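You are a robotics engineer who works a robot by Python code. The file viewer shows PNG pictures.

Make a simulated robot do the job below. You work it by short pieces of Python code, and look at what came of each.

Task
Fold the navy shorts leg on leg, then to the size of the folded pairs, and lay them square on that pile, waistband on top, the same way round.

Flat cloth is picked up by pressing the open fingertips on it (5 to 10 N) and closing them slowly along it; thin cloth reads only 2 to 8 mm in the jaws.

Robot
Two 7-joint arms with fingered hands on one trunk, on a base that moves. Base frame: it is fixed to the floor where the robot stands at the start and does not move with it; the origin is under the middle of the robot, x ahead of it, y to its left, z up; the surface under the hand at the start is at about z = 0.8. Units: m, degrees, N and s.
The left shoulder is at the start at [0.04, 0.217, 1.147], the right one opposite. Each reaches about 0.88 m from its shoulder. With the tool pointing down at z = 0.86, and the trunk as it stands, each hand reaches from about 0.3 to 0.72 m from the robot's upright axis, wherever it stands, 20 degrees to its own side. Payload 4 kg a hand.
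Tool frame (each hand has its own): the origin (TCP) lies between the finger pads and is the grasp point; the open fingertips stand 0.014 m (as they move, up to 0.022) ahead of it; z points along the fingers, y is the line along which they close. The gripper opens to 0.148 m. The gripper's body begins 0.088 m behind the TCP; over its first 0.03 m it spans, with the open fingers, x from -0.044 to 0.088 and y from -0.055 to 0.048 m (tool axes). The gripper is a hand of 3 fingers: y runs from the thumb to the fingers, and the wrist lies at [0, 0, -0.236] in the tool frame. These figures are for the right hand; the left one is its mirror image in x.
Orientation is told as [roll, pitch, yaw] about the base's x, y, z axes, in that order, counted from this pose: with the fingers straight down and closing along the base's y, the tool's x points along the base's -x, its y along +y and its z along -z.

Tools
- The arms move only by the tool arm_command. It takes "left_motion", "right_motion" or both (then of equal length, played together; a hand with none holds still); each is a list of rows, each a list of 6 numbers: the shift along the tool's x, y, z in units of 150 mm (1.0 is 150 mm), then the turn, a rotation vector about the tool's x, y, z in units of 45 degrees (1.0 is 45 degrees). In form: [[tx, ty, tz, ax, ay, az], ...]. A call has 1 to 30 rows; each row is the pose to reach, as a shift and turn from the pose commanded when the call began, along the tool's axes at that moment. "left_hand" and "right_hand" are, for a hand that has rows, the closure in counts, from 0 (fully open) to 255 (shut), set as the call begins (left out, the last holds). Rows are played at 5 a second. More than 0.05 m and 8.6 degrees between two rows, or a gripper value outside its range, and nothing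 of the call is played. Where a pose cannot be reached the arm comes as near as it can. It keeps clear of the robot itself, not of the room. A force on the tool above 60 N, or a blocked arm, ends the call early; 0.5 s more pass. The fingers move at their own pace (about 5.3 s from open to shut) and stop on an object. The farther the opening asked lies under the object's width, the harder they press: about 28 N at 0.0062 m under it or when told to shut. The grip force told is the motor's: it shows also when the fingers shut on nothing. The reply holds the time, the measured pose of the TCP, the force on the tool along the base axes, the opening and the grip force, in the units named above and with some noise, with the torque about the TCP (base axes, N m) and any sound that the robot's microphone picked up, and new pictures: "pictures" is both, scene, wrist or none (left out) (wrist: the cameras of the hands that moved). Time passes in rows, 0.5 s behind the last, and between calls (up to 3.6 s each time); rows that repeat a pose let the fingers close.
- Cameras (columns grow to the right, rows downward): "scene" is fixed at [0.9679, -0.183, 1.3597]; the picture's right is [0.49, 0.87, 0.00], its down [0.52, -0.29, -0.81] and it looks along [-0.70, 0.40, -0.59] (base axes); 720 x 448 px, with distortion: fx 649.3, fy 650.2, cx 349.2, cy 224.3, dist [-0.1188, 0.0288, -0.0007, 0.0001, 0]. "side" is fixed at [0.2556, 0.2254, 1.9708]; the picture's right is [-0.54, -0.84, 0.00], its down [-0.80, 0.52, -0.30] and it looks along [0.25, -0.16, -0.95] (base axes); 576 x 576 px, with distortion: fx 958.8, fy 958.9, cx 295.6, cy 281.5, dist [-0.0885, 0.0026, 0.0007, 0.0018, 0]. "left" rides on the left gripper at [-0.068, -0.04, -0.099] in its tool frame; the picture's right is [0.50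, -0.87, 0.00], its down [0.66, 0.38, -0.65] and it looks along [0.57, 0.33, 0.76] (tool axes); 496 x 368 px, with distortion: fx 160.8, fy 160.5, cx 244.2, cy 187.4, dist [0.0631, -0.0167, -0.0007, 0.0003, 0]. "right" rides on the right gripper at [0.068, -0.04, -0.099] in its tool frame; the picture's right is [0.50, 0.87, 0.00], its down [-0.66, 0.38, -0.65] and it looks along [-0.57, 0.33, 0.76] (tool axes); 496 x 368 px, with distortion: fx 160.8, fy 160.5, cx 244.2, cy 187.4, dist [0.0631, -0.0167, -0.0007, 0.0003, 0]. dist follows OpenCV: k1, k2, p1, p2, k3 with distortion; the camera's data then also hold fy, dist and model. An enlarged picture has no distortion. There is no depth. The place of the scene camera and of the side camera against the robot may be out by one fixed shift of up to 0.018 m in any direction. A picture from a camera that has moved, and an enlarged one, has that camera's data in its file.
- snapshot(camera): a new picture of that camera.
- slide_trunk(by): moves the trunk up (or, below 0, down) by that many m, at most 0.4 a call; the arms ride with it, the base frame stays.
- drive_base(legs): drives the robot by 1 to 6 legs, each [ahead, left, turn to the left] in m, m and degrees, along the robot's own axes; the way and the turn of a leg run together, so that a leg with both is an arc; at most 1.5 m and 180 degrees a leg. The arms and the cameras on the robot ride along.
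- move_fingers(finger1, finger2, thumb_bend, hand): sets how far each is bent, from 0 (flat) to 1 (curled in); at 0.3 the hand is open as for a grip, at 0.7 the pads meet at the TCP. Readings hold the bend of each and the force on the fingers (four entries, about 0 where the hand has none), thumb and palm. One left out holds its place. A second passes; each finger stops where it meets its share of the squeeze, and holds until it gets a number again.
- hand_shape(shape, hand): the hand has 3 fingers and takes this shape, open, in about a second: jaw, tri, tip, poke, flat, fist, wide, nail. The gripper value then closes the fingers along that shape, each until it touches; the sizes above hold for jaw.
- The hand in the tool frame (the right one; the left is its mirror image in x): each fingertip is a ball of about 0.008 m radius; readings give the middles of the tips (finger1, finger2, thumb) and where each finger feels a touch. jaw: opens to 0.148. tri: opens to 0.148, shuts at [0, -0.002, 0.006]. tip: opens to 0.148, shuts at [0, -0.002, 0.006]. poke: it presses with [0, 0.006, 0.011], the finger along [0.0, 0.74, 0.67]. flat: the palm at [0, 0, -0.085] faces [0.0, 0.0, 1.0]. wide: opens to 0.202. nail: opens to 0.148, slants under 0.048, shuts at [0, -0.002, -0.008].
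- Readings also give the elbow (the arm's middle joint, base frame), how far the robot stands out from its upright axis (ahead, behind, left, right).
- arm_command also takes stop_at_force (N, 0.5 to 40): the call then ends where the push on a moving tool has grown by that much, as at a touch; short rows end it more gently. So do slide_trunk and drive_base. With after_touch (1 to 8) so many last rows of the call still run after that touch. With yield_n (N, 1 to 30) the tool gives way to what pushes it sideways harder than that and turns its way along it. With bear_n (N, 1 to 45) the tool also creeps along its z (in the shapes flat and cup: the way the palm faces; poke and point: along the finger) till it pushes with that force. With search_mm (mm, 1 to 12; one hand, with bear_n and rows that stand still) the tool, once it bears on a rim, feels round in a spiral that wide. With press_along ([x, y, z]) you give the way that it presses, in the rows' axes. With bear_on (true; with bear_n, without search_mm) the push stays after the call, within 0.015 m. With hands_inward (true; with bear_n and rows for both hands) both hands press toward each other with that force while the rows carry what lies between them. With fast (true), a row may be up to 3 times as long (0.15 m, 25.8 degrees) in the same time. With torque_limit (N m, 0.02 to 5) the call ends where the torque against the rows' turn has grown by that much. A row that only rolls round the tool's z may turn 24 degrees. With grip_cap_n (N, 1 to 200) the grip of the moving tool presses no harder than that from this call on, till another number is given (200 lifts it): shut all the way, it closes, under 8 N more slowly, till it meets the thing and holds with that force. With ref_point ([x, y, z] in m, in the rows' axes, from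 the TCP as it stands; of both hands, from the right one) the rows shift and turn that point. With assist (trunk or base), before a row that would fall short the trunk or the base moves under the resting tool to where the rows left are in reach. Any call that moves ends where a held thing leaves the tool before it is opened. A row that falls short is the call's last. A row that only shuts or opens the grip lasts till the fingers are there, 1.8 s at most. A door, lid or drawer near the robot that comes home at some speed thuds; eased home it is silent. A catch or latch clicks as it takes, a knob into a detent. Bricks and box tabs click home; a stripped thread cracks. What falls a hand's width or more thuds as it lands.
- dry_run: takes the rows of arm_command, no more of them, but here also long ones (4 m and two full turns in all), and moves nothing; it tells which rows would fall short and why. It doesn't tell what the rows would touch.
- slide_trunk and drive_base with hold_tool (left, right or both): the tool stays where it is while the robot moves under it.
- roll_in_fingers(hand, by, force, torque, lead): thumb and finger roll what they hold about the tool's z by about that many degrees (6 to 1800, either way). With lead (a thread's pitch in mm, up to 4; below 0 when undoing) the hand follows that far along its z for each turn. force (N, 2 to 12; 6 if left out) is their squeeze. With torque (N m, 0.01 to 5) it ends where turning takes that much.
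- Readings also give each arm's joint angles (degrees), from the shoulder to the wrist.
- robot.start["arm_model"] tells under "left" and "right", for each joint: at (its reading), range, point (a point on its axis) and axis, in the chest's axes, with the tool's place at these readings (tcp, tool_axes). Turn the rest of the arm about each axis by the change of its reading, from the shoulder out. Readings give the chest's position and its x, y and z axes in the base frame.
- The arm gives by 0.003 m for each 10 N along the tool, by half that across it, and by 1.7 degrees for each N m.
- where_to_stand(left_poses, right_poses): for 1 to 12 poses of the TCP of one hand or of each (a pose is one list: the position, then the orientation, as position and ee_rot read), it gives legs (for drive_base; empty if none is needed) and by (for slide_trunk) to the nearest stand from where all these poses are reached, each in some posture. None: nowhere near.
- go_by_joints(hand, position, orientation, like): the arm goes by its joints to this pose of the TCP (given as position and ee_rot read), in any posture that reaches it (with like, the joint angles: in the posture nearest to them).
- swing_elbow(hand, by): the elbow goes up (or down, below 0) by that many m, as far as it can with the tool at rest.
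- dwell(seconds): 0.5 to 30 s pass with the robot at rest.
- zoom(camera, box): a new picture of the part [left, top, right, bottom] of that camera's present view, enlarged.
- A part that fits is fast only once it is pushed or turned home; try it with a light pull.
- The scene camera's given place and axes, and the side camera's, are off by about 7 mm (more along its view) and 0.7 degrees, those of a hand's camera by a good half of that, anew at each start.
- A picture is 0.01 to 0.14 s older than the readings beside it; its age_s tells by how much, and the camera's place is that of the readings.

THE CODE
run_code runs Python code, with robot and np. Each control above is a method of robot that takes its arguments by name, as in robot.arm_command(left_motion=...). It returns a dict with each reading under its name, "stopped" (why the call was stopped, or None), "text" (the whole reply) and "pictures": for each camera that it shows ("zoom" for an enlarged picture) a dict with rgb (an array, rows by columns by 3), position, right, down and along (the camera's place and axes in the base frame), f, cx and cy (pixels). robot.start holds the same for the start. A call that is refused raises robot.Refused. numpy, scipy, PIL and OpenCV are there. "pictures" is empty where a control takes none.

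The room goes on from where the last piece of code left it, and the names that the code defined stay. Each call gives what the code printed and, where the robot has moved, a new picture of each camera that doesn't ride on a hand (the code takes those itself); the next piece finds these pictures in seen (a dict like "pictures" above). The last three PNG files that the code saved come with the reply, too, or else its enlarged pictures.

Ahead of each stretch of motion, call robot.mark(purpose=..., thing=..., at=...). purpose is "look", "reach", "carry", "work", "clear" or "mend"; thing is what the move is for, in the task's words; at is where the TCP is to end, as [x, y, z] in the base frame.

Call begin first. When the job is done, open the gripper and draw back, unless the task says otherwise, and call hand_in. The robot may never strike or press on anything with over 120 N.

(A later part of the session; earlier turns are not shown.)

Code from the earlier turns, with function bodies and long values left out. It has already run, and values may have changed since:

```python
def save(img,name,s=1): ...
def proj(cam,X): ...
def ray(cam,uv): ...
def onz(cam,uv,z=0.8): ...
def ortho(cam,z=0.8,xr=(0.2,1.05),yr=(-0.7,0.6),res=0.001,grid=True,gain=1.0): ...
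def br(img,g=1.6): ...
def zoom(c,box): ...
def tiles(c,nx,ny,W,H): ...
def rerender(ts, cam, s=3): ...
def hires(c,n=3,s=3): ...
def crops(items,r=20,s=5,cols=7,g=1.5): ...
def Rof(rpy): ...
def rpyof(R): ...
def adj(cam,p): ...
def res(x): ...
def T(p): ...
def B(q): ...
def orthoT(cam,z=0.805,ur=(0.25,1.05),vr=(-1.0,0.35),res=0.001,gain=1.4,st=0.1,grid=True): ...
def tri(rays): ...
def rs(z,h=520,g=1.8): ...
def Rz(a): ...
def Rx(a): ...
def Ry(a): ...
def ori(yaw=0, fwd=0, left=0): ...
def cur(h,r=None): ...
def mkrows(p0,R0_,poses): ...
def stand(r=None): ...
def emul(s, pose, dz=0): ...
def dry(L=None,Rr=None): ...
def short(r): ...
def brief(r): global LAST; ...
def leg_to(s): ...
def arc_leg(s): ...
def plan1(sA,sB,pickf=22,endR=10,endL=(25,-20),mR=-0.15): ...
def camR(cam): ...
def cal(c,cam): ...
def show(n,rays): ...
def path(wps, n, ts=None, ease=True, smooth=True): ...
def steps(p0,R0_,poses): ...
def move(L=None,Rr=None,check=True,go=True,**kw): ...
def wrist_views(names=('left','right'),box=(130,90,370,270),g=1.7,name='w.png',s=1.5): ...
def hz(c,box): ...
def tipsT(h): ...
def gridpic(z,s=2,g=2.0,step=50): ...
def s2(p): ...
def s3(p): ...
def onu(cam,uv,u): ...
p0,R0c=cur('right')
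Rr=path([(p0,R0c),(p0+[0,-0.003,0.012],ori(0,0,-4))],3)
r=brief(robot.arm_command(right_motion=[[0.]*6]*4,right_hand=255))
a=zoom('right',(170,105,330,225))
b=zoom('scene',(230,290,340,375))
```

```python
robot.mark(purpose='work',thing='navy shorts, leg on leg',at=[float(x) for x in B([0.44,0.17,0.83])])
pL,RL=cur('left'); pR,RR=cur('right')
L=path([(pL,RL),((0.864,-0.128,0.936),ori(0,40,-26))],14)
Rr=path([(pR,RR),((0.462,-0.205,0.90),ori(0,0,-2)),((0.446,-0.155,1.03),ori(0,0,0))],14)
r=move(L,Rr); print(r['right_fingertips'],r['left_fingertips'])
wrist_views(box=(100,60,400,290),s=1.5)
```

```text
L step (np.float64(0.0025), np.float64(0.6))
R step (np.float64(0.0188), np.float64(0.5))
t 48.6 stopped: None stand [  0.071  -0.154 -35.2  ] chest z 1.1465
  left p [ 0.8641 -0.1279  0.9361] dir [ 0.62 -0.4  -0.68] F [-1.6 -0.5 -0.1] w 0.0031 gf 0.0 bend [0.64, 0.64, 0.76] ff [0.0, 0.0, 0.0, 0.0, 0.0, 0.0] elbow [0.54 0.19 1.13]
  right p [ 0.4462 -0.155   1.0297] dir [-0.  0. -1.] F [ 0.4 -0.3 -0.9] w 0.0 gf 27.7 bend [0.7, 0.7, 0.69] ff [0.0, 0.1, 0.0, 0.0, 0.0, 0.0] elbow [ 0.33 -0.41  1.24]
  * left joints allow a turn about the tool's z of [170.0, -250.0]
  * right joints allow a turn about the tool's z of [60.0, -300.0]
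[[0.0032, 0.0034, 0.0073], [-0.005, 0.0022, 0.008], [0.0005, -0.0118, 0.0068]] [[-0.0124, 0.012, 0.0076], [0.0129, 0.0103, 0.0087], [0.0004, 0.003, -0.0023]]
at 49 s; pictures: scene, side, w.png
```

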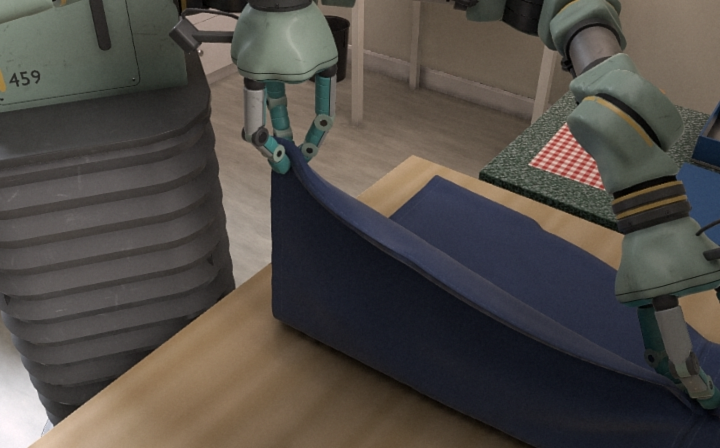

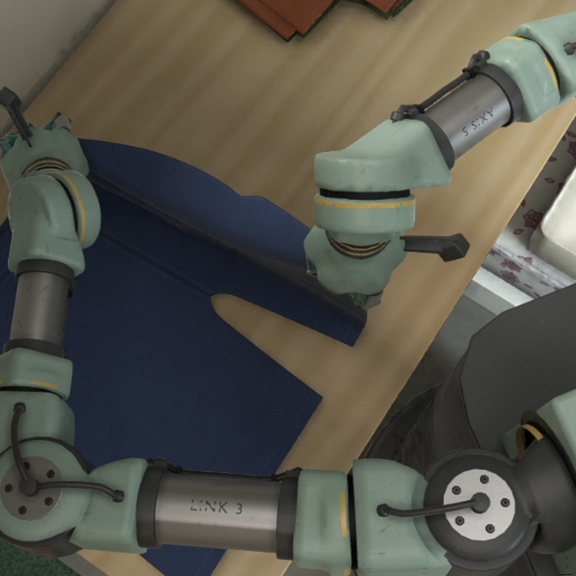

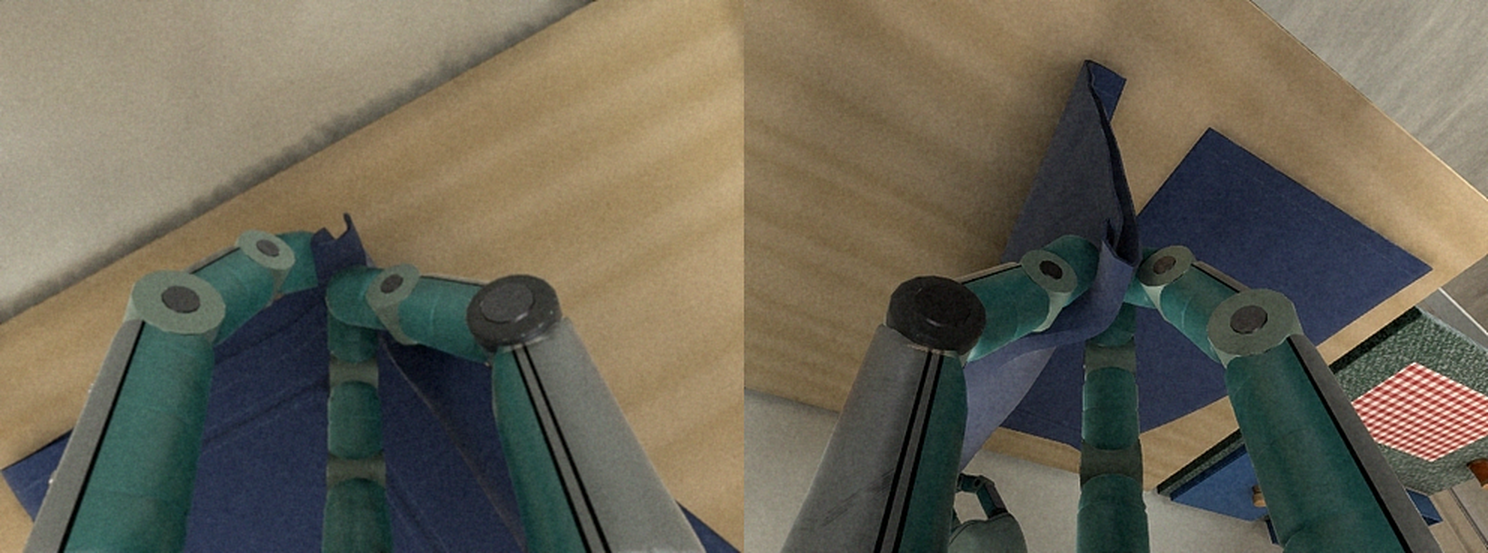

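```python
def plan1b(sB,endR,endL=(25,-25)):
    s0=stand(); cL,cR=cur('left'),cur('right')
    mids=[tuple(s0+(np.array(sB)-s0)*k) for k in (0.33,0.66,1.0)]
    L2=[((0.864,-0.04,0.90),ori(0,35,-26)),((0.866,0.05,0.832),ori(0,*endL))]
    R2=[((0.442,0.02,0.96),ori(0,0,endR/2)),((0.44,0.175,0.832),ori(0,0,endR))]
    return short(dry([emul(s,cL) for s in mids]+[emul(sB,p) for p in L2],[emul(s,cR) for s in mids]+[emul(sB,p) for p in R2]))
for sB,eR in [((0.06,0.17,-32),-10),((0.06,0.17,-32),-20),((0.06,0.19,-33),-20),((0.06,0.19,-30),-20),((0.06,0.20,-35),-15),((0.06,0.19,-33),-30)]:
    print(sB,eR,plan1b(sB,eR))
```

```text
(0.06, 0.17, -32) -10 {'right hand would fall short': 'row 5 (row 5: joint 2 at its end (1 is at the shoulder); short by 0.011 m and 1.0 degrees; no clear posture reaches the last pose from here; it does with the base 0.071 m ahead and 0.071 to the left; it does with the tool turned by [6.0, 13.0, -2.0] degrees about the base axes; with assist the robot looks for a place from which the rows are in reach)'}
(0.06, 0.17, -32) -20 {'right hand would fall short': 'row 5 (row 5: joint 2 at its end (1 is at the shoulder); short by 0.054 m and 3.0 degrees; no clear posture reaches the last pose from here; it does with the base 0.0 m ahead and 0.1 to the left; it does with the tool turned by [14.0, 5.0, 0.0] degrees about the base axes; with assist the robot looks for a place from which the rows are in reach)'}
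(0.06, 0.19, -33) -20 {'right hand would fall short': 'row 5 (row 5: joint 2 at its end (1 is at the shoulder); short by 0.039 m and 2.0 degrees; no clear posture reaches the last pose from here; it does with the base 0.071 m ahead and 0.071 to the left; it does with the tool turned by [14.0, 5.0, 0.0] degrees about the base axes; with assist the robot looks for a place from which the rows are in reach)'}
(0.06, 0.19, -30) -20 {'right hand would fall short': 'row 5 (row 5: joint 2, 5 at its end (1 is at the shoulder); short by 0.017 m and 1.0 degrees; no clear posture reaches the last pose from here; it does with the base 0.071 m ahead and 0.071 to the left; it does with the tool turned by [7.0, 13.0, -4.0] degrees about the base axes; with assist the robot looks for a place from which the rows are in reach)'}
(0.06, 0.2, -35) -15 {'right hand would fall short': 'row 5 (row 5: joint 2, 5 at its end (1 is at the shoulder); short by 0.021 m and 1.0 degrees; no clear posture reaches the last pose from here; it does with the base 0.071 m ahead and 0.071 to the left; it does with the tool turned by [6.0, 14.0, -3.0] degrees about the base axes; with assist the robot looks for a place from which the rows are in reach)'}
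(0.06, 0.19, -33) -30 {'right hand would fall short': 'row 5 (row 5: joint 2 at its end (1 is at the shoulder); short by 0.075 m and 6.0 degrees; no clear posture reaches the last pose from here; it does with the base 0.0 m ahead and 0.1 to the left; it does with the tool turned by [28.0, 11.0, 0.0] degrees about the base axes; with assist the robot looks for a place from which the rows are in reach)'}
at 49 s; pictures: scene, side
```

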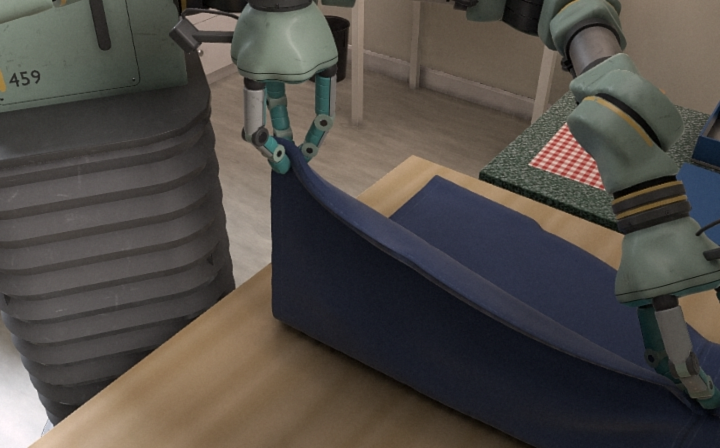

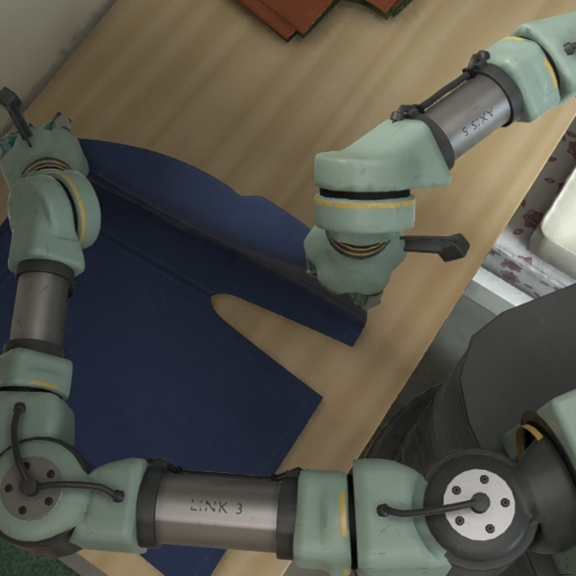

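```python
def plan1b(sB,endR,wipeR,endL=(25,-28)):
    s0=stand(); cL,cR=cur('left'),cur('right')
    mids=[tuple(s0+(np.array(sB)-s0)*k) for k in (0.33,0.66,1.0)]
    L2=[((0.864,-0.04,0.90),ori(0,35,-28)),((0.866,0.05,0.832),ori(0,*endL)),((0.866,0.10,0.832),ori(0,*endL)),((0.85,0.12,0.90),ori(0,*endL))]
    R2=[((0.442,0.02,0.96),ori(0,0,endR[1]/2)),((0.44,0.175,0.832),ori(0,*endR)),((0.44,0.235,0.83),ori(0,*wipeR)),((0.44,0.22,0.90),ori(0,*wipeR))]
    return short(dry([emul(s,cL) for s in mids]+[emul(sB,p) for p in L2],[emul(s,cR) for s in mids]+[emul(sB,p) for p in R2]))
for sB,eR,w in [((0.06,0.185,-30),(-8,-12),(-8,5)),((0.06,0.18,-29),(0,-10),(0,8)),((0.06,0.185,-30),(-12,-18),(-10,2))]:
    print(sB,eR,plan1b(sB,eR,w))
```

```text
(0.06, 0.185, -30) (-8, -12) {'right hand would fall short': 'row 5 (row 5: joint 2 at its end (1 is at the shoulder); short by 0.005 m and 0.0 degrees; another posture of the arm reaches the last pose; with assist the robot looks for a place from which the rows are in reach)'}
(0.06, 0.18, -29) (0, -10) {'every row is in reach': ''}
(0.06, 0.185, -30) (-12, -18) {'right hand would fall short': 'row 5, 6 (row 5: joint 2 at its end (1 is at the shoulder); short by 0.035 m and 3.0 degrees; another posture of the arm reaches the last pose; with assist the robot looks for a place from which the rows are in reach)'}
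at 49 s; pictures: scene, side
```

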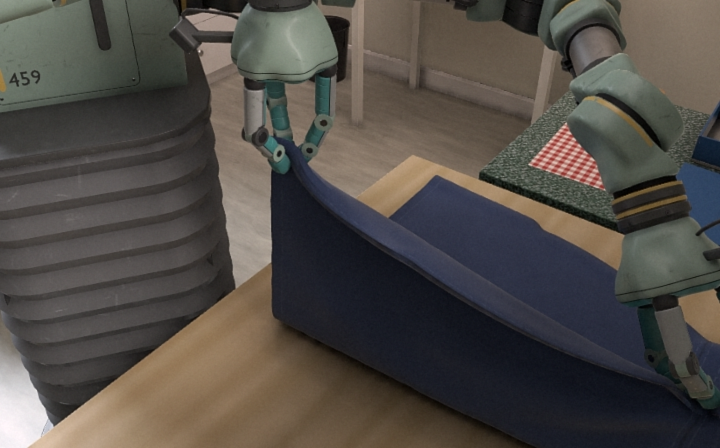

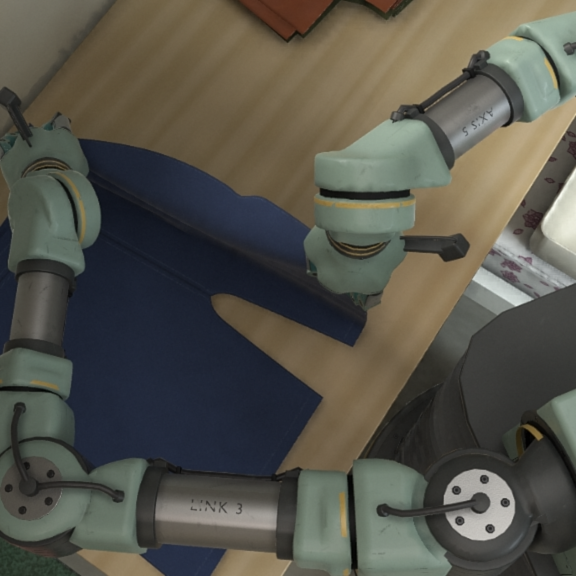

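```python
sB=(0.06,0.172,-29.5)
print(arc_leg(sB))
r=brief(robot.drive_base(legs=[arc_leg(sB)],hold_tool='both')); print(r['right_fingertips'],r['left_fingertips'])
Cs=cal('side',hires('side',2,2)); Cc=cal('scene',hires('scene',2,2))
save(np.hstack([orthoT(Cs,0.806,ur=(0.35,0.95),vr=(-0.3,0.3),res=0.0008,st=0.05,gain=1.8),orthoT(Cc,0.806,ur=(0.35,0.95),vr=(-0.3,0.3),res=0.0008,st=0.05,gain=1.8)]),'c.png')
wrist_views(box=(0,0,496,368),s=1.5)
```

```text
[-0.18391655445122768, 0.26979771505483074, 5.700000000000003]
t 56.0 stopped: None stand [  0.059   0.171 -29.6  ] chest z 1.1484
  left p [ 0.8624 -0.1341  0.9362] dir [ 0.62 -0.4  -0.67] F [-1.6  0.3  0.4] w 0.0031 gf 0.1 bend [0.64, 0.64, 0.76] ff [0.0, 0.0, 0.1, 0.1, 0.0, 0.1] elbow [0.52 0.17 1.12]
  right p [ 0.443  -0.1578  1.03  ] dir [ 0. -0. -1.] F [ 1.   0.3 -1.3] w 0.0 gf 28.1 bend [0.7, 0.7, 0.69] ff [0.0, 0.0, 0.0, 0.0, 0.1, 0.1] elbow [ 0.21 -0.31  1.24]
[[0.0032, 0.0034, 0.0073], [-0.005, 0.0022, 0.008], [0.0005, -0.0118, 0.0068]] [[-0.0131, 0.0122, 0.009], [0.0129, 0.0103, 0.0087], [0.0004, 0.003, -0.0023]]
at 57 s; pictures: scene, side, c.png, w.png
```

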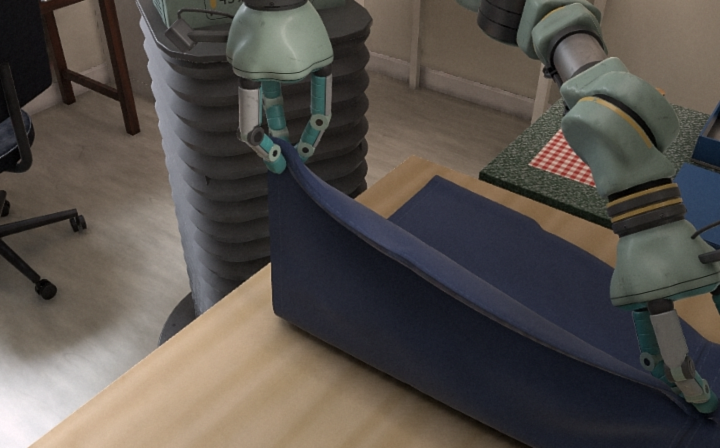

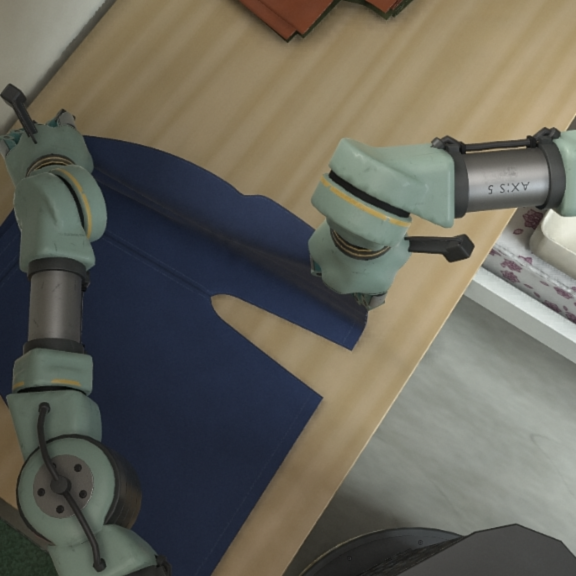

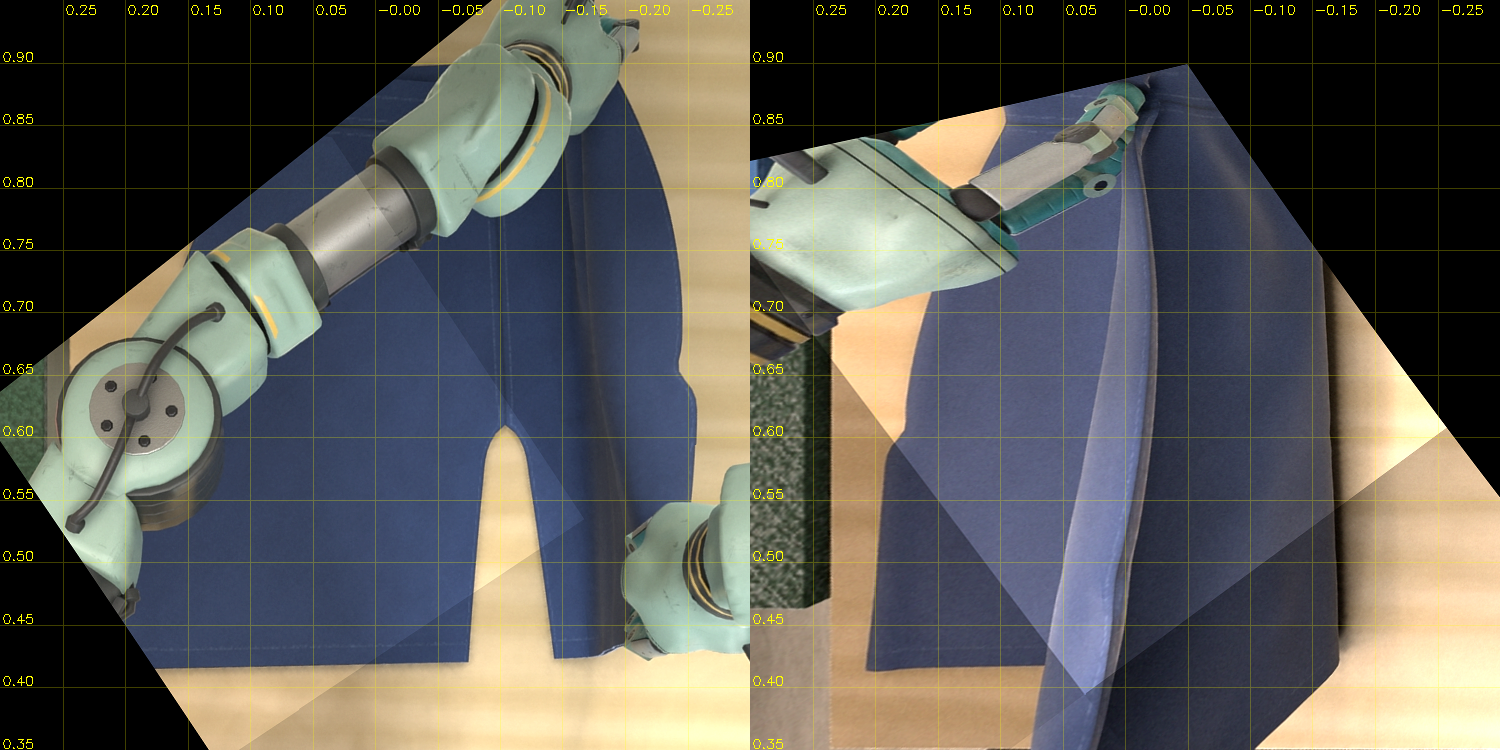

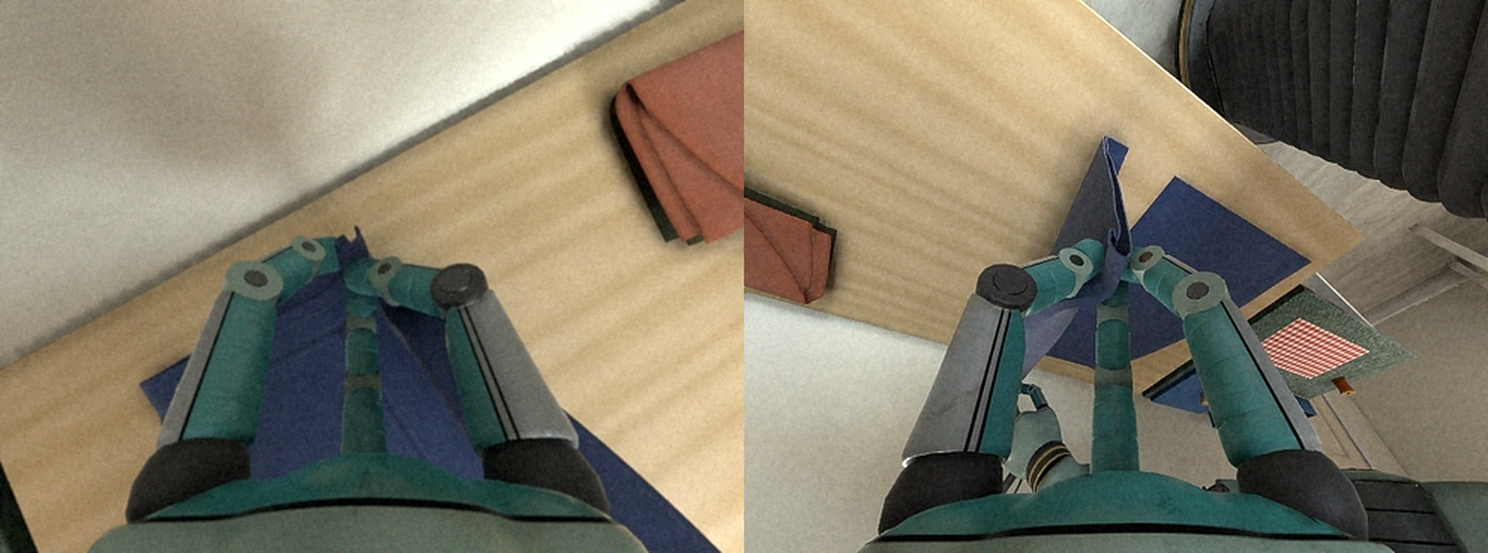

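```python
ts=[0,0.16,0.27,0.58,0.86,1]
L=path([cur('left'),((0.864,-0.10,0.957),ori(0,38,-28)),((0.864,-0.075,0.946),ori(0,36,-29)),((0.863,-0.012,0.892),ori(0,29,-31)),((0.863,0.038,0.853),ori(0,23,-32)),((0.863,0.058,0.841),ori(0,21,-32))],26,ts=ts)
Rr=path([cur('right'),((0.442,-0.10,1.068),ori(0,0,0)),((0.441,-0.06,1.055),ori(0,0,-3)),((0.440,0.05,0.945),ori(0,0,-10)),((0.438,0.138,0.86),ori(0,0,-10)),((0.436,0.167,0.830),ori(0,0,-9))],26,ts=ts)
print([round(float(np.linalg.norm(a[0]-b[0])),3) for a,b in zip(L,Rr)])
r=move(L,Rr)
def table_views(z=0.812,ur=(0.32,0.95),vr=(-0.25,0.3),res=0.0007,name='c.png'):
    global Cs,Cc
    Cs=cal('side',hires('side',2,2)); Cc=cal('scene',hires('scene',2,2))
    save(np.hstack([orthoT(c,z,ur=ur,vr=vr,res=res,st=0.05,gain=1.8) for c in (Cs,Cc)]),name)
table_views(); wrist_views(box=(60,20,440,300),s=1.5)
```

```text
[0.431, 0.433, 0.434, 0.435, 0.436, 0.437, 0.437, 0.437, 0.437, 0.436, 0.434, 0.433, 0.431, 0.431, 0.431, 0.431, 0.432, 0.433, 0.434, 0.436, 0.437, 0.438, 0.439, 0.439, 0.44, 0.441]
L step (np.float64(0.0137), np.float64(1.1))
R step (np.float64(0.027), np.float64(1.2))
t 62.9 stopped: None stand [  0.059   0.171 -29.6  ] chest z 1.1484
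  left p [0.8625 0.0602 0.8399] dir [ 0.34 -0.52 -0.78] F [-2.1  0.   0.4] w 0.0031 gf 0.0 bend [0.64, 0.64, 0.76] ff [0.0, 0.0, 0.0, 0.0, 0.0, 0.0] elbow [0.56 0.35 1.07]
  right p [0.4372 0.1678 0.8301] dir [-0.   -0.16 -0.99] F [ 1.9 -1.2  0.2] w 0.0 gf 28.1 bend [0.7, 0.7, 0.69] ff [0.1, 0.0, 0.0, 0.1, 0.0, 0.1] elbow [ 0.35 -0.06  1.11]
  * left joints allow a turn about the tool's z of [100.0, -250.0]
  * right joints allow a turn about the tool's z of [60.0, -310.0]
at 63 s; pictures: scene, side, c.png, w.png
```

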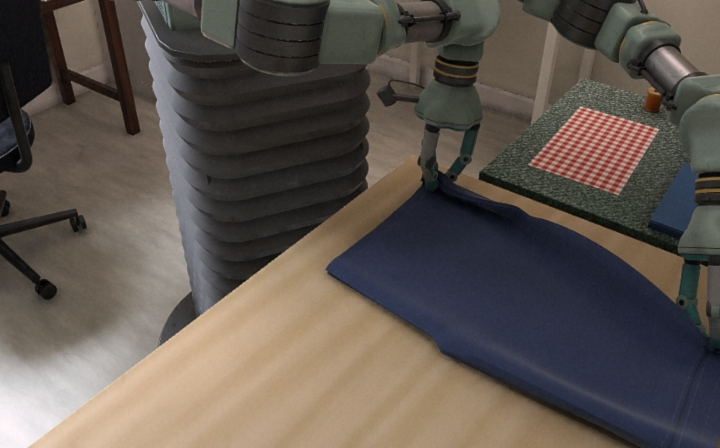

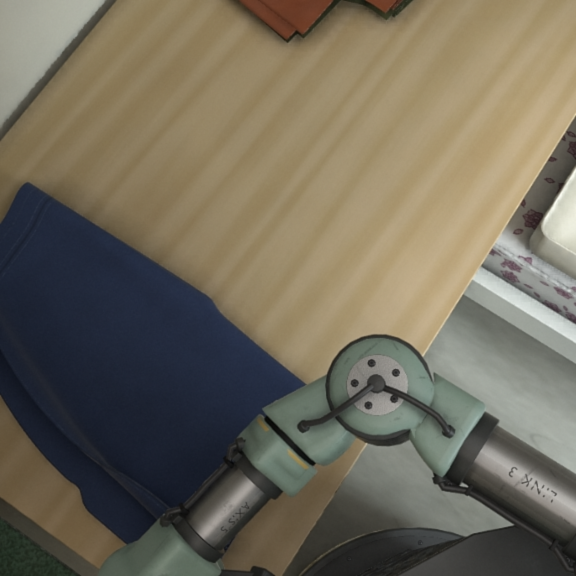

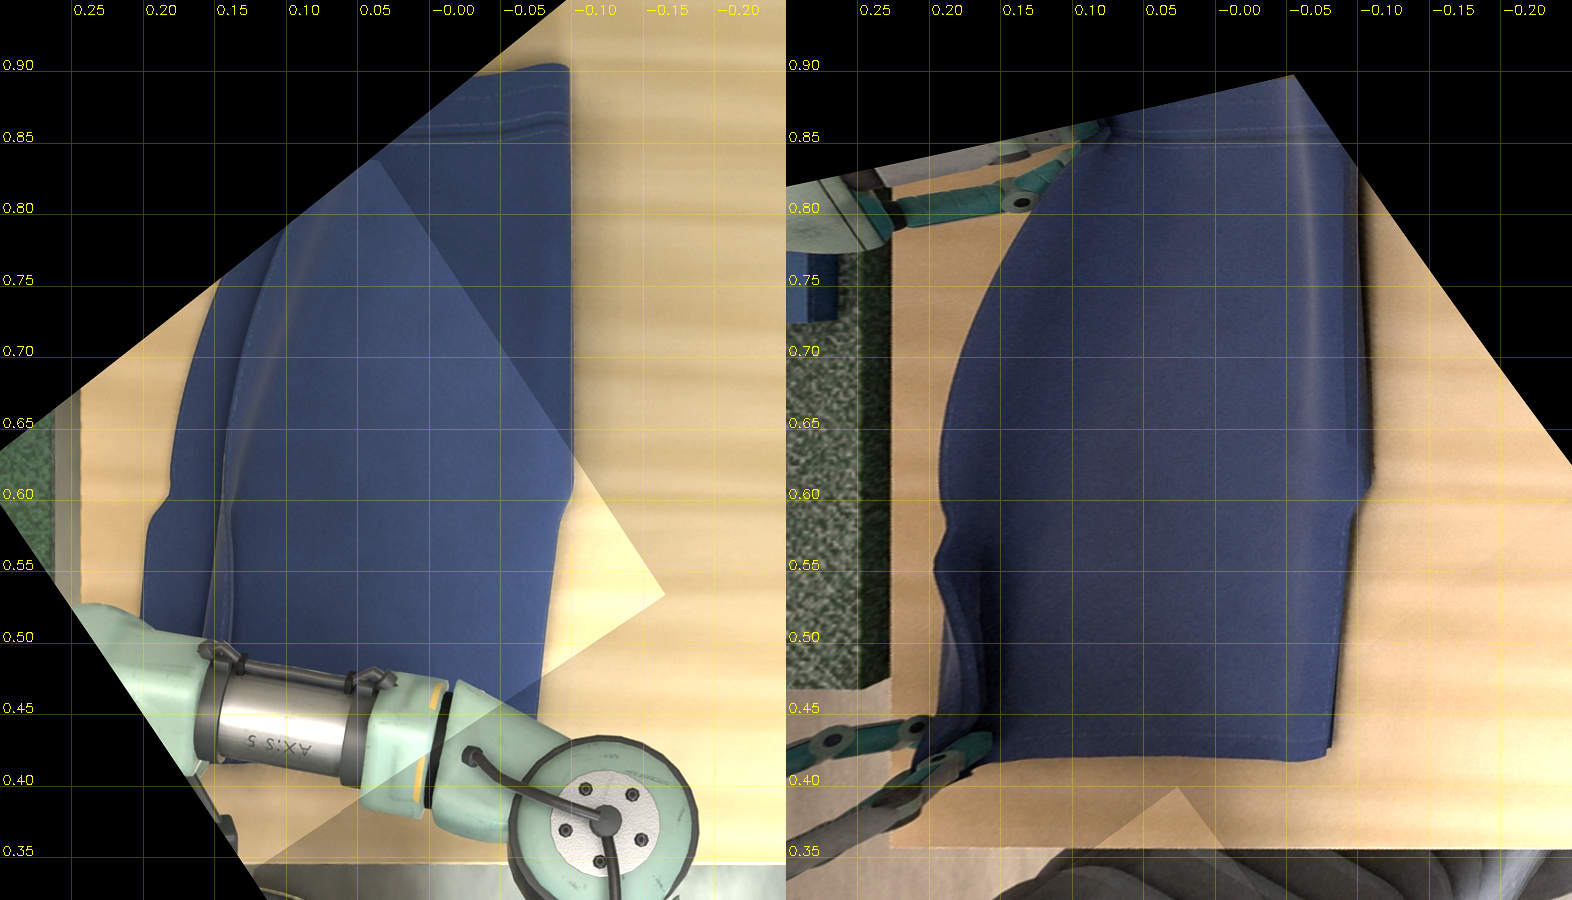

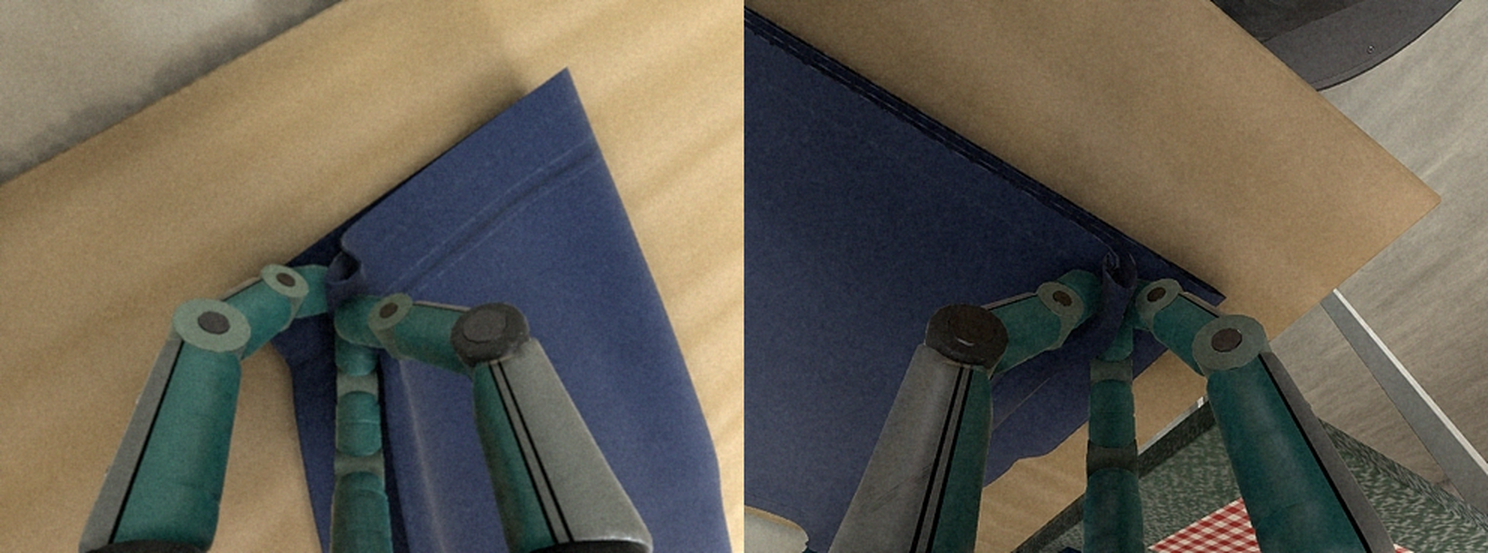

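```python
robot.mark(purpose='clear',thing='navy shorts',at=[float(x) for x in B([0.45,0.215,0.89])])
pL,RL=cur('left'); pR,RR=cur('right')
ts=[0,0.25,0.66,1]
L=path([(pL,RL),(pL+[-0.002,0.003,0.006],RL),(pL+[-0.003,0.055,0.004],ori(0,20,-22)),(pL+[-0.02,0.075,0.07],ori(0,20,-15))],15,ts=ts,ease=False)
Rr=path([(pR,RR),(pR+[0.003,0.002,0.003],RR),(pR+[0.006,0.066,0.003],ori(0,0,9)),(pR+[0.015,0.06,0.065],ori(0,0,12))],15,ts=ts,ease=False)
r=move(L,Rr,left_hand=195,right_hand=195)
if r: table_views(); wrist_views(box=(60,20,440,300),s=1.5)
```

```text
L step (np.float64(0.0196), np.float64(1.7))
R step (np.float64(0.018), np.float64(2.9))
t 66.6 stopped: None stand [  0.059   0.171 -29.6  ] chest z 1.1486
  left p [0.8415 0.1358 0.9106] dir [ 0.34 -0.25 -0.91] F [-0.5 -0.2 -0.3] w 0.0348 gf 0.1 bend [0.6, 0.6, 0.61] ff [0.0, 0.0, 0.1, 0.0, 0.0, 0.1] elbow [0.56 0.4  1.14]
  right p [0.452  0.2279 0.895 ] dir [-0.    0.21 -0.98] F [-0.7 -0.9 -0.9] w 0.0355 gf 0.0 bend [0.61, 0.6, 0.6] ff [0.0, 0.0, 0.0, 0.0, 0.1, 0.0] elbow [ 0.35 -0.08  1.1 ]
  * left joints allow a turn about the tool's z of [110.0, -250.0]
  * right joints allow a turn about the tool's z of [60.0, -310.0]
at 67 s; pictures: scene, side, c.png, w.png
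```

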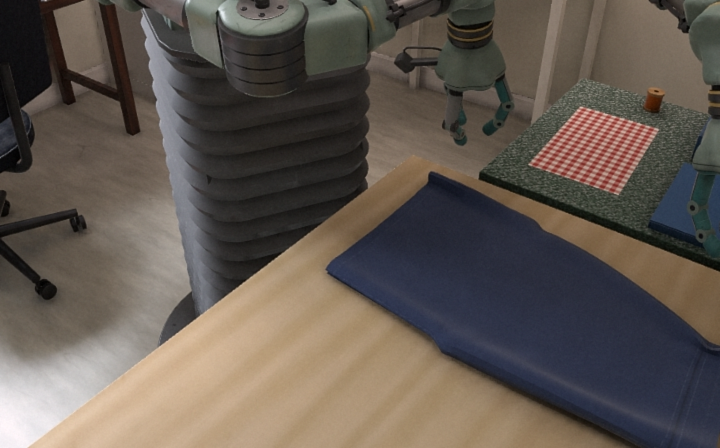

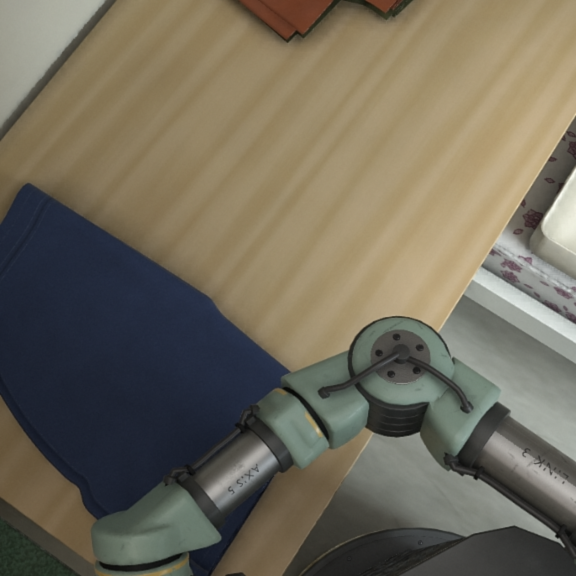

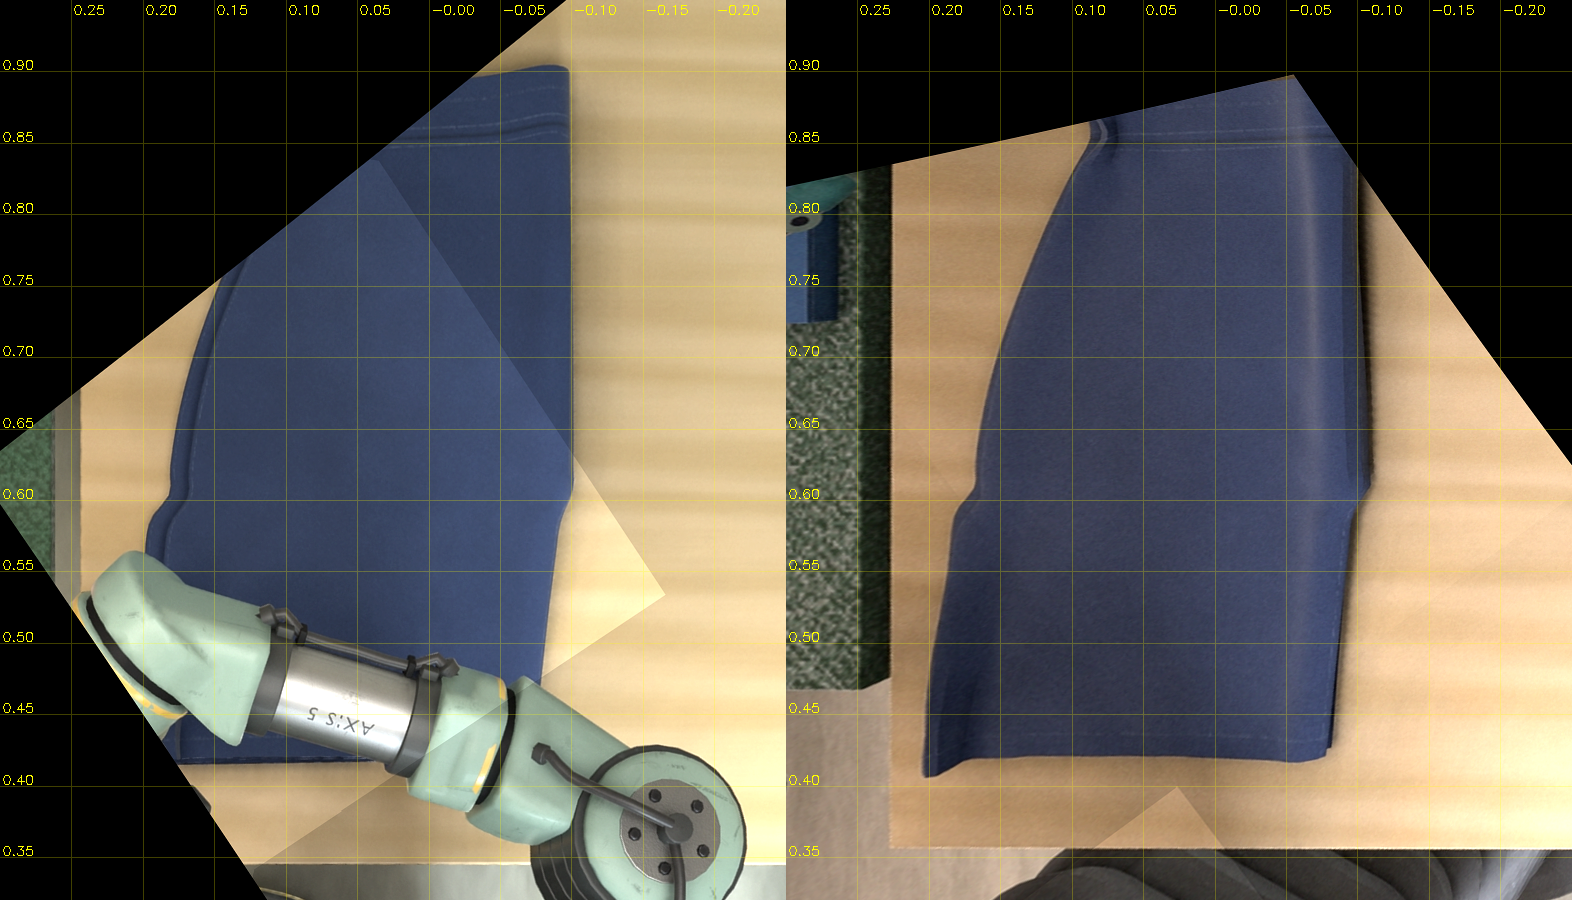

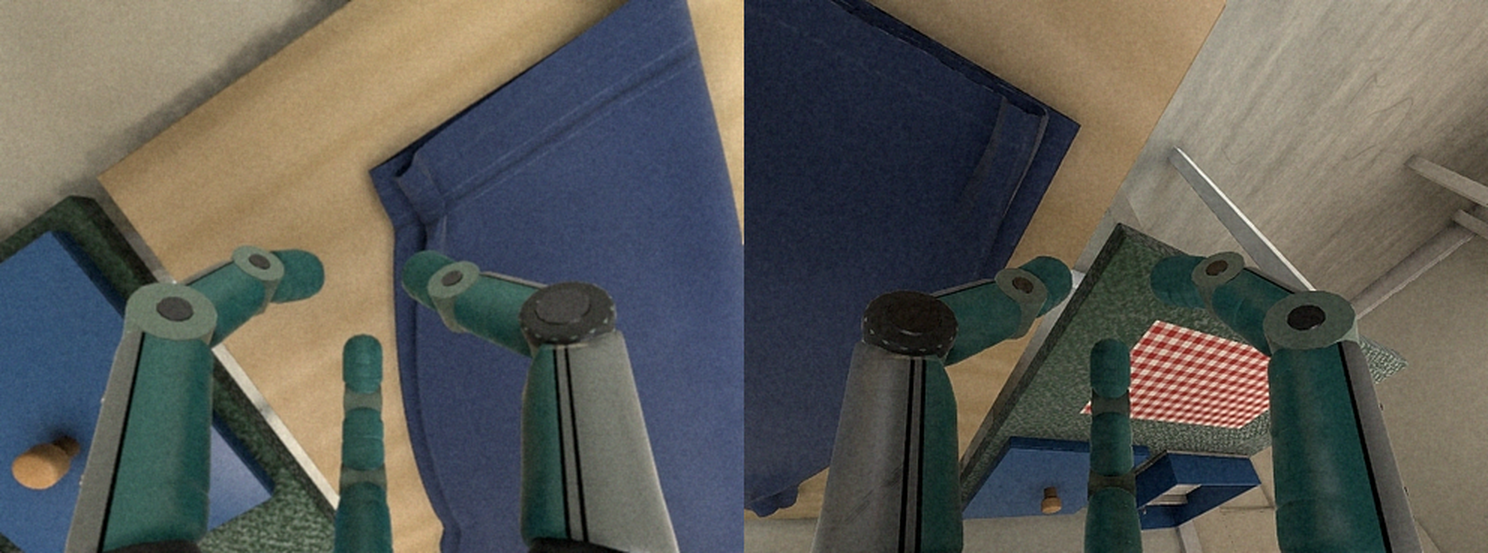

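```python
Zl=hz('left',(210,70,340,170)); Zr=hz('right',(150,40,260,130)); Zl2=hz('left',(200,0,440,180))
save(np.hstack([rs(Zl,600,2),rs(Zr,600,2.6)]),'a.png')
save(np.hstack([orthoT(Zl2,z,ur=(0.76,0.94),vr=(-0.13,0.15),res=0.00035,st=0.02,gain=2) for z in (0.808,0.825)]),'b.png')
Zs=hz('side',(0,150,120,270)); Zc=hz('scene',(620,320,720,448))
save(np.hstack([rs(Zs,600,2),rs(Zc,600,2)]),'c.png')
print(T(Zl['position']))
```

```text
[0.8715 0.1261 1.0332]
at 67 s; pictures: a.png, b.png, c.png
```

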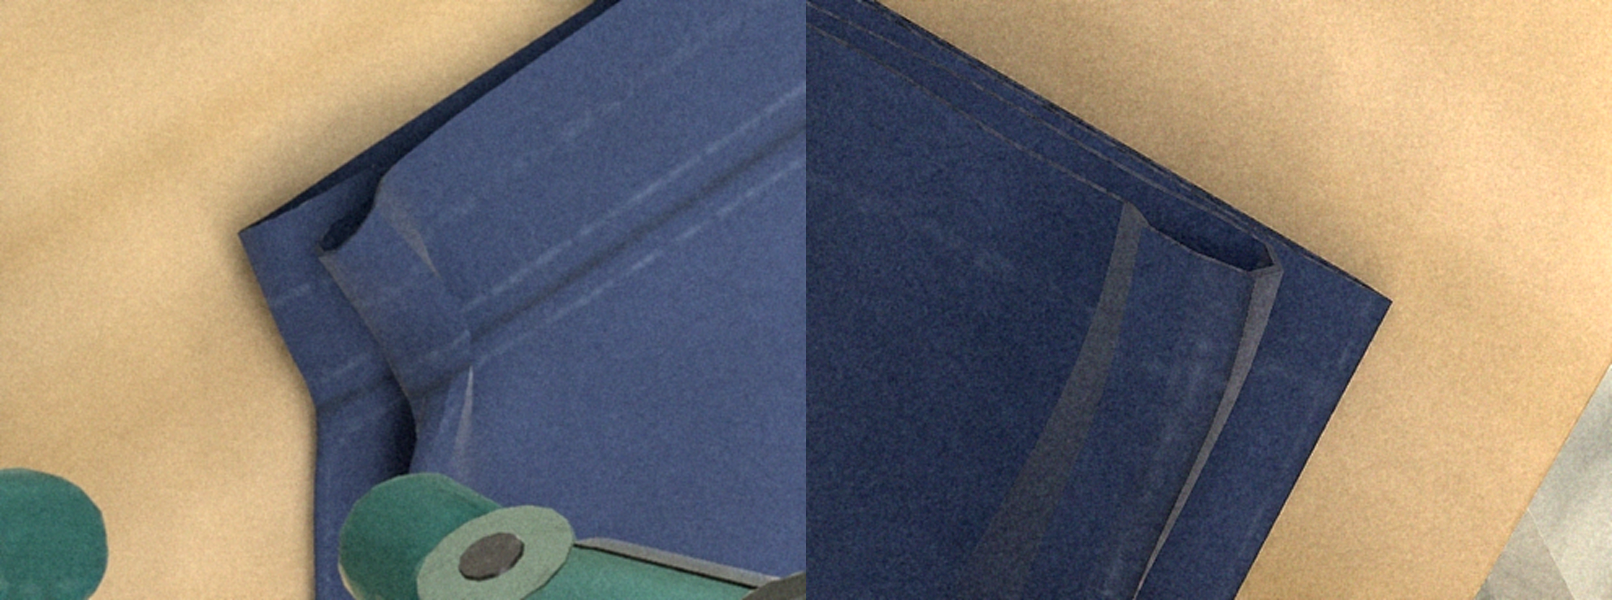

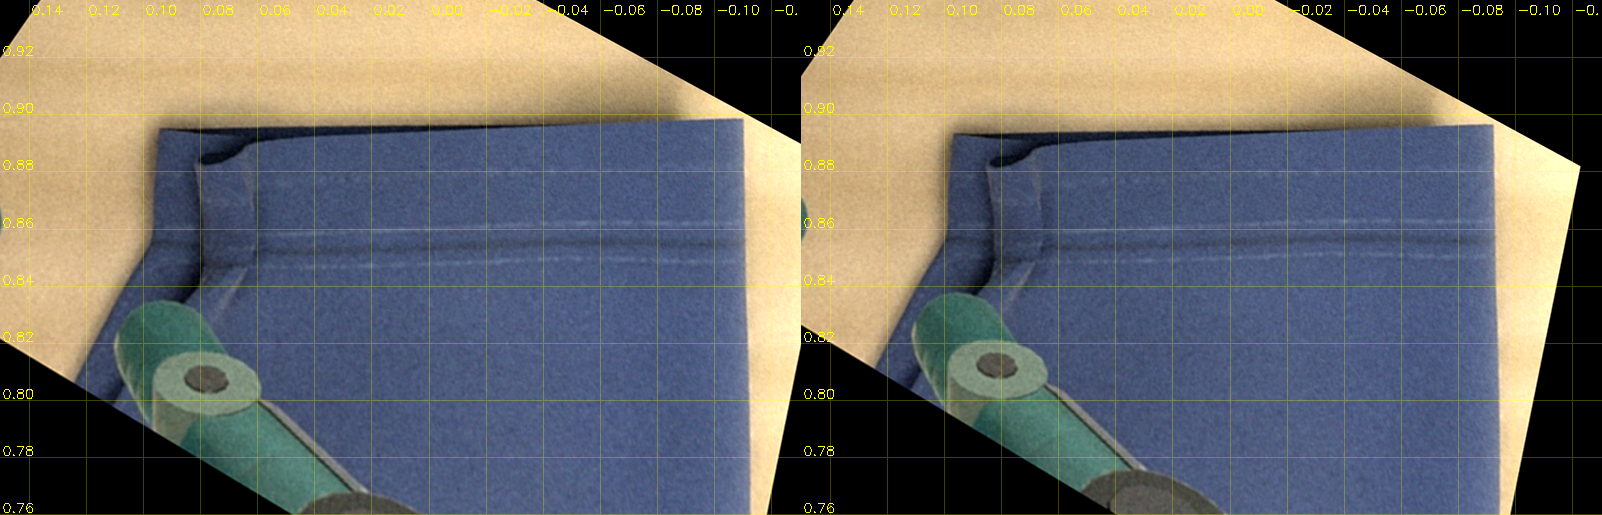

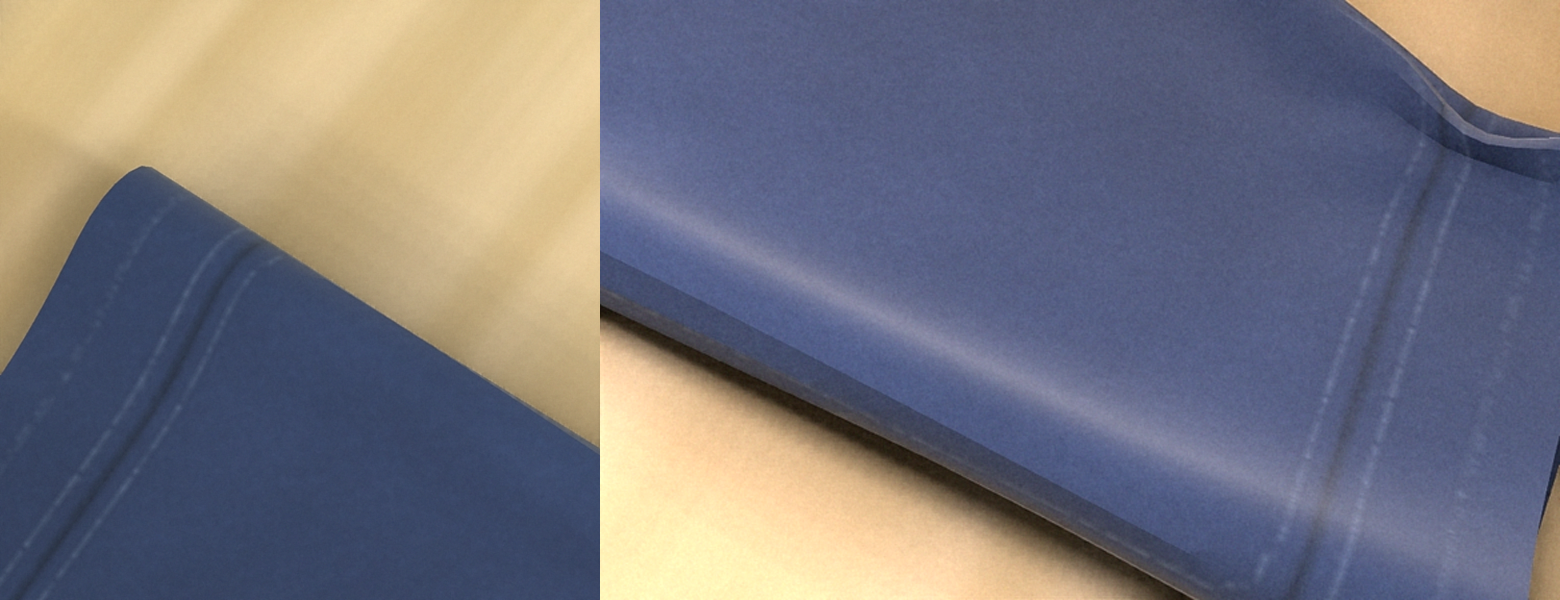

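```python
sC=(0.098,-0.005,0)
def plan2(sC,sD,f,fend,lean=8,dz=0):
    L=[emul(sC,((0.74,0.17,0.96),ori(110,20,0)),dz)]
    Rr=[emul(sC,((0.62,-0.11,0.97),ori(0,15,0)),dz)]
    oL,oR=ori(180,f,-lean),ori(0,f,lean)
    seq=[(sC,0.84,0.90,f),(sC,0.868,0.822,f),(sC,0.78,0.91,f),(sC,0.68,1.0,(f+fend)/2),(sD,0.50,0.93,fend),(sD,0.40,0.845,fend)]
    for s,u,z,ff in seq:
        L.append(emul(s,((u,0.05,z),ori(180,ff,-lean)),dz)); Rr.append(emul(s,((u,-0.063,z),ori(0,ff,lean)),dz))
    return short(dry(L,Rr))
for f,fe,sD,le in [(32,45,(-0.03,-0.005,0),8),(29,35,(-0.03,-0.005,0),8),(32,55,(-0.06,-0.005,0),8),(32,45,(-0.03,-0.005,0),12)]:
    print(f,fe,sD,le,plan2(sC,sD,f,fe,le))
```

```text
32 45 (-0.03, -0.005, 0) 8 {'left hand would fall short': 'row 6, 7 (row 6: joint 5, 7 at its end (1 is at the shoulder); short by 0.016 m and 2.0 degrees; the last pose is in reach with the trunk moved by 0.05 m; with assist the robot looks for a place from which the rows are in reach)', 'right hand would fall short': 'row 6, 7 (row 6: joint 5, 7 at its end (1 is at the shoulder); short by 0.017 m and 2.0 degrees; another posture of the arm reaches the last pose; with assist the robot looks for a place from which the rows are in reach)'}
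29 35 (-0.03, -0.005, 0) 8 {'left hand would fall short': 'row 7 (row 7: joint 5, 7 at its end (1 is at the shoulder); short by 0.067 m and 0.0 degrees; the last pose is in reach with the trunk moved by 0.05 m; with assist the robot looks for a place from which the rows are in reach)', 'right hand would fall short': 'row 7 (row 7: joint 5, 7 at its end (1 is at the shoulder); short by 0.067 m and 1.0 degrees; another posture of the arm reaches the last pose; with assist the robot looks for a place from which the rows are in reach)'}
32 55 (-0.06, -0.005, 0) 8 {'left hand would fall short': 'row 6, 7 (row 6: joint 5, 7 at its end (1 is at the shoulder); short by 0.043 m and 9.0 degrees; another posture of the arm reaches the last pose; with assist the robot looks for a place from which the rows are in reach)', 'right hand would fall short': 'row 6, 7 (row 6: joint 5, 7 at its end (1 is at the shoulder); short by 0.044 m and 7.0 degrees; another posture of the arm reaches the last pose; with assist the robot looks for a place from which the rows are in reach)'}
32 45 (-0.03, -0.005, 0) 12 {'left hand would fall short': 'row 6, 7 (row 6: joint 5, 7 at its end (1 is at the shoulder); short by 0.019 m and 2.0 degrees; the last pose is in reach with the trunk moved by 0.05 m; with assist the robot looks for a place from which the rows are in reach)', 'right hand would fall short': 'row 6, 7 (row 6: joint 5, 7 at its end (1 is at the shoulder); short by 0.02 m and 2.0 degrees; another posture of the arm reaches the last pose; with assist the robot looks for a place from which the rows are in reach)'}
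at 67 s; pictures: scene, side
```

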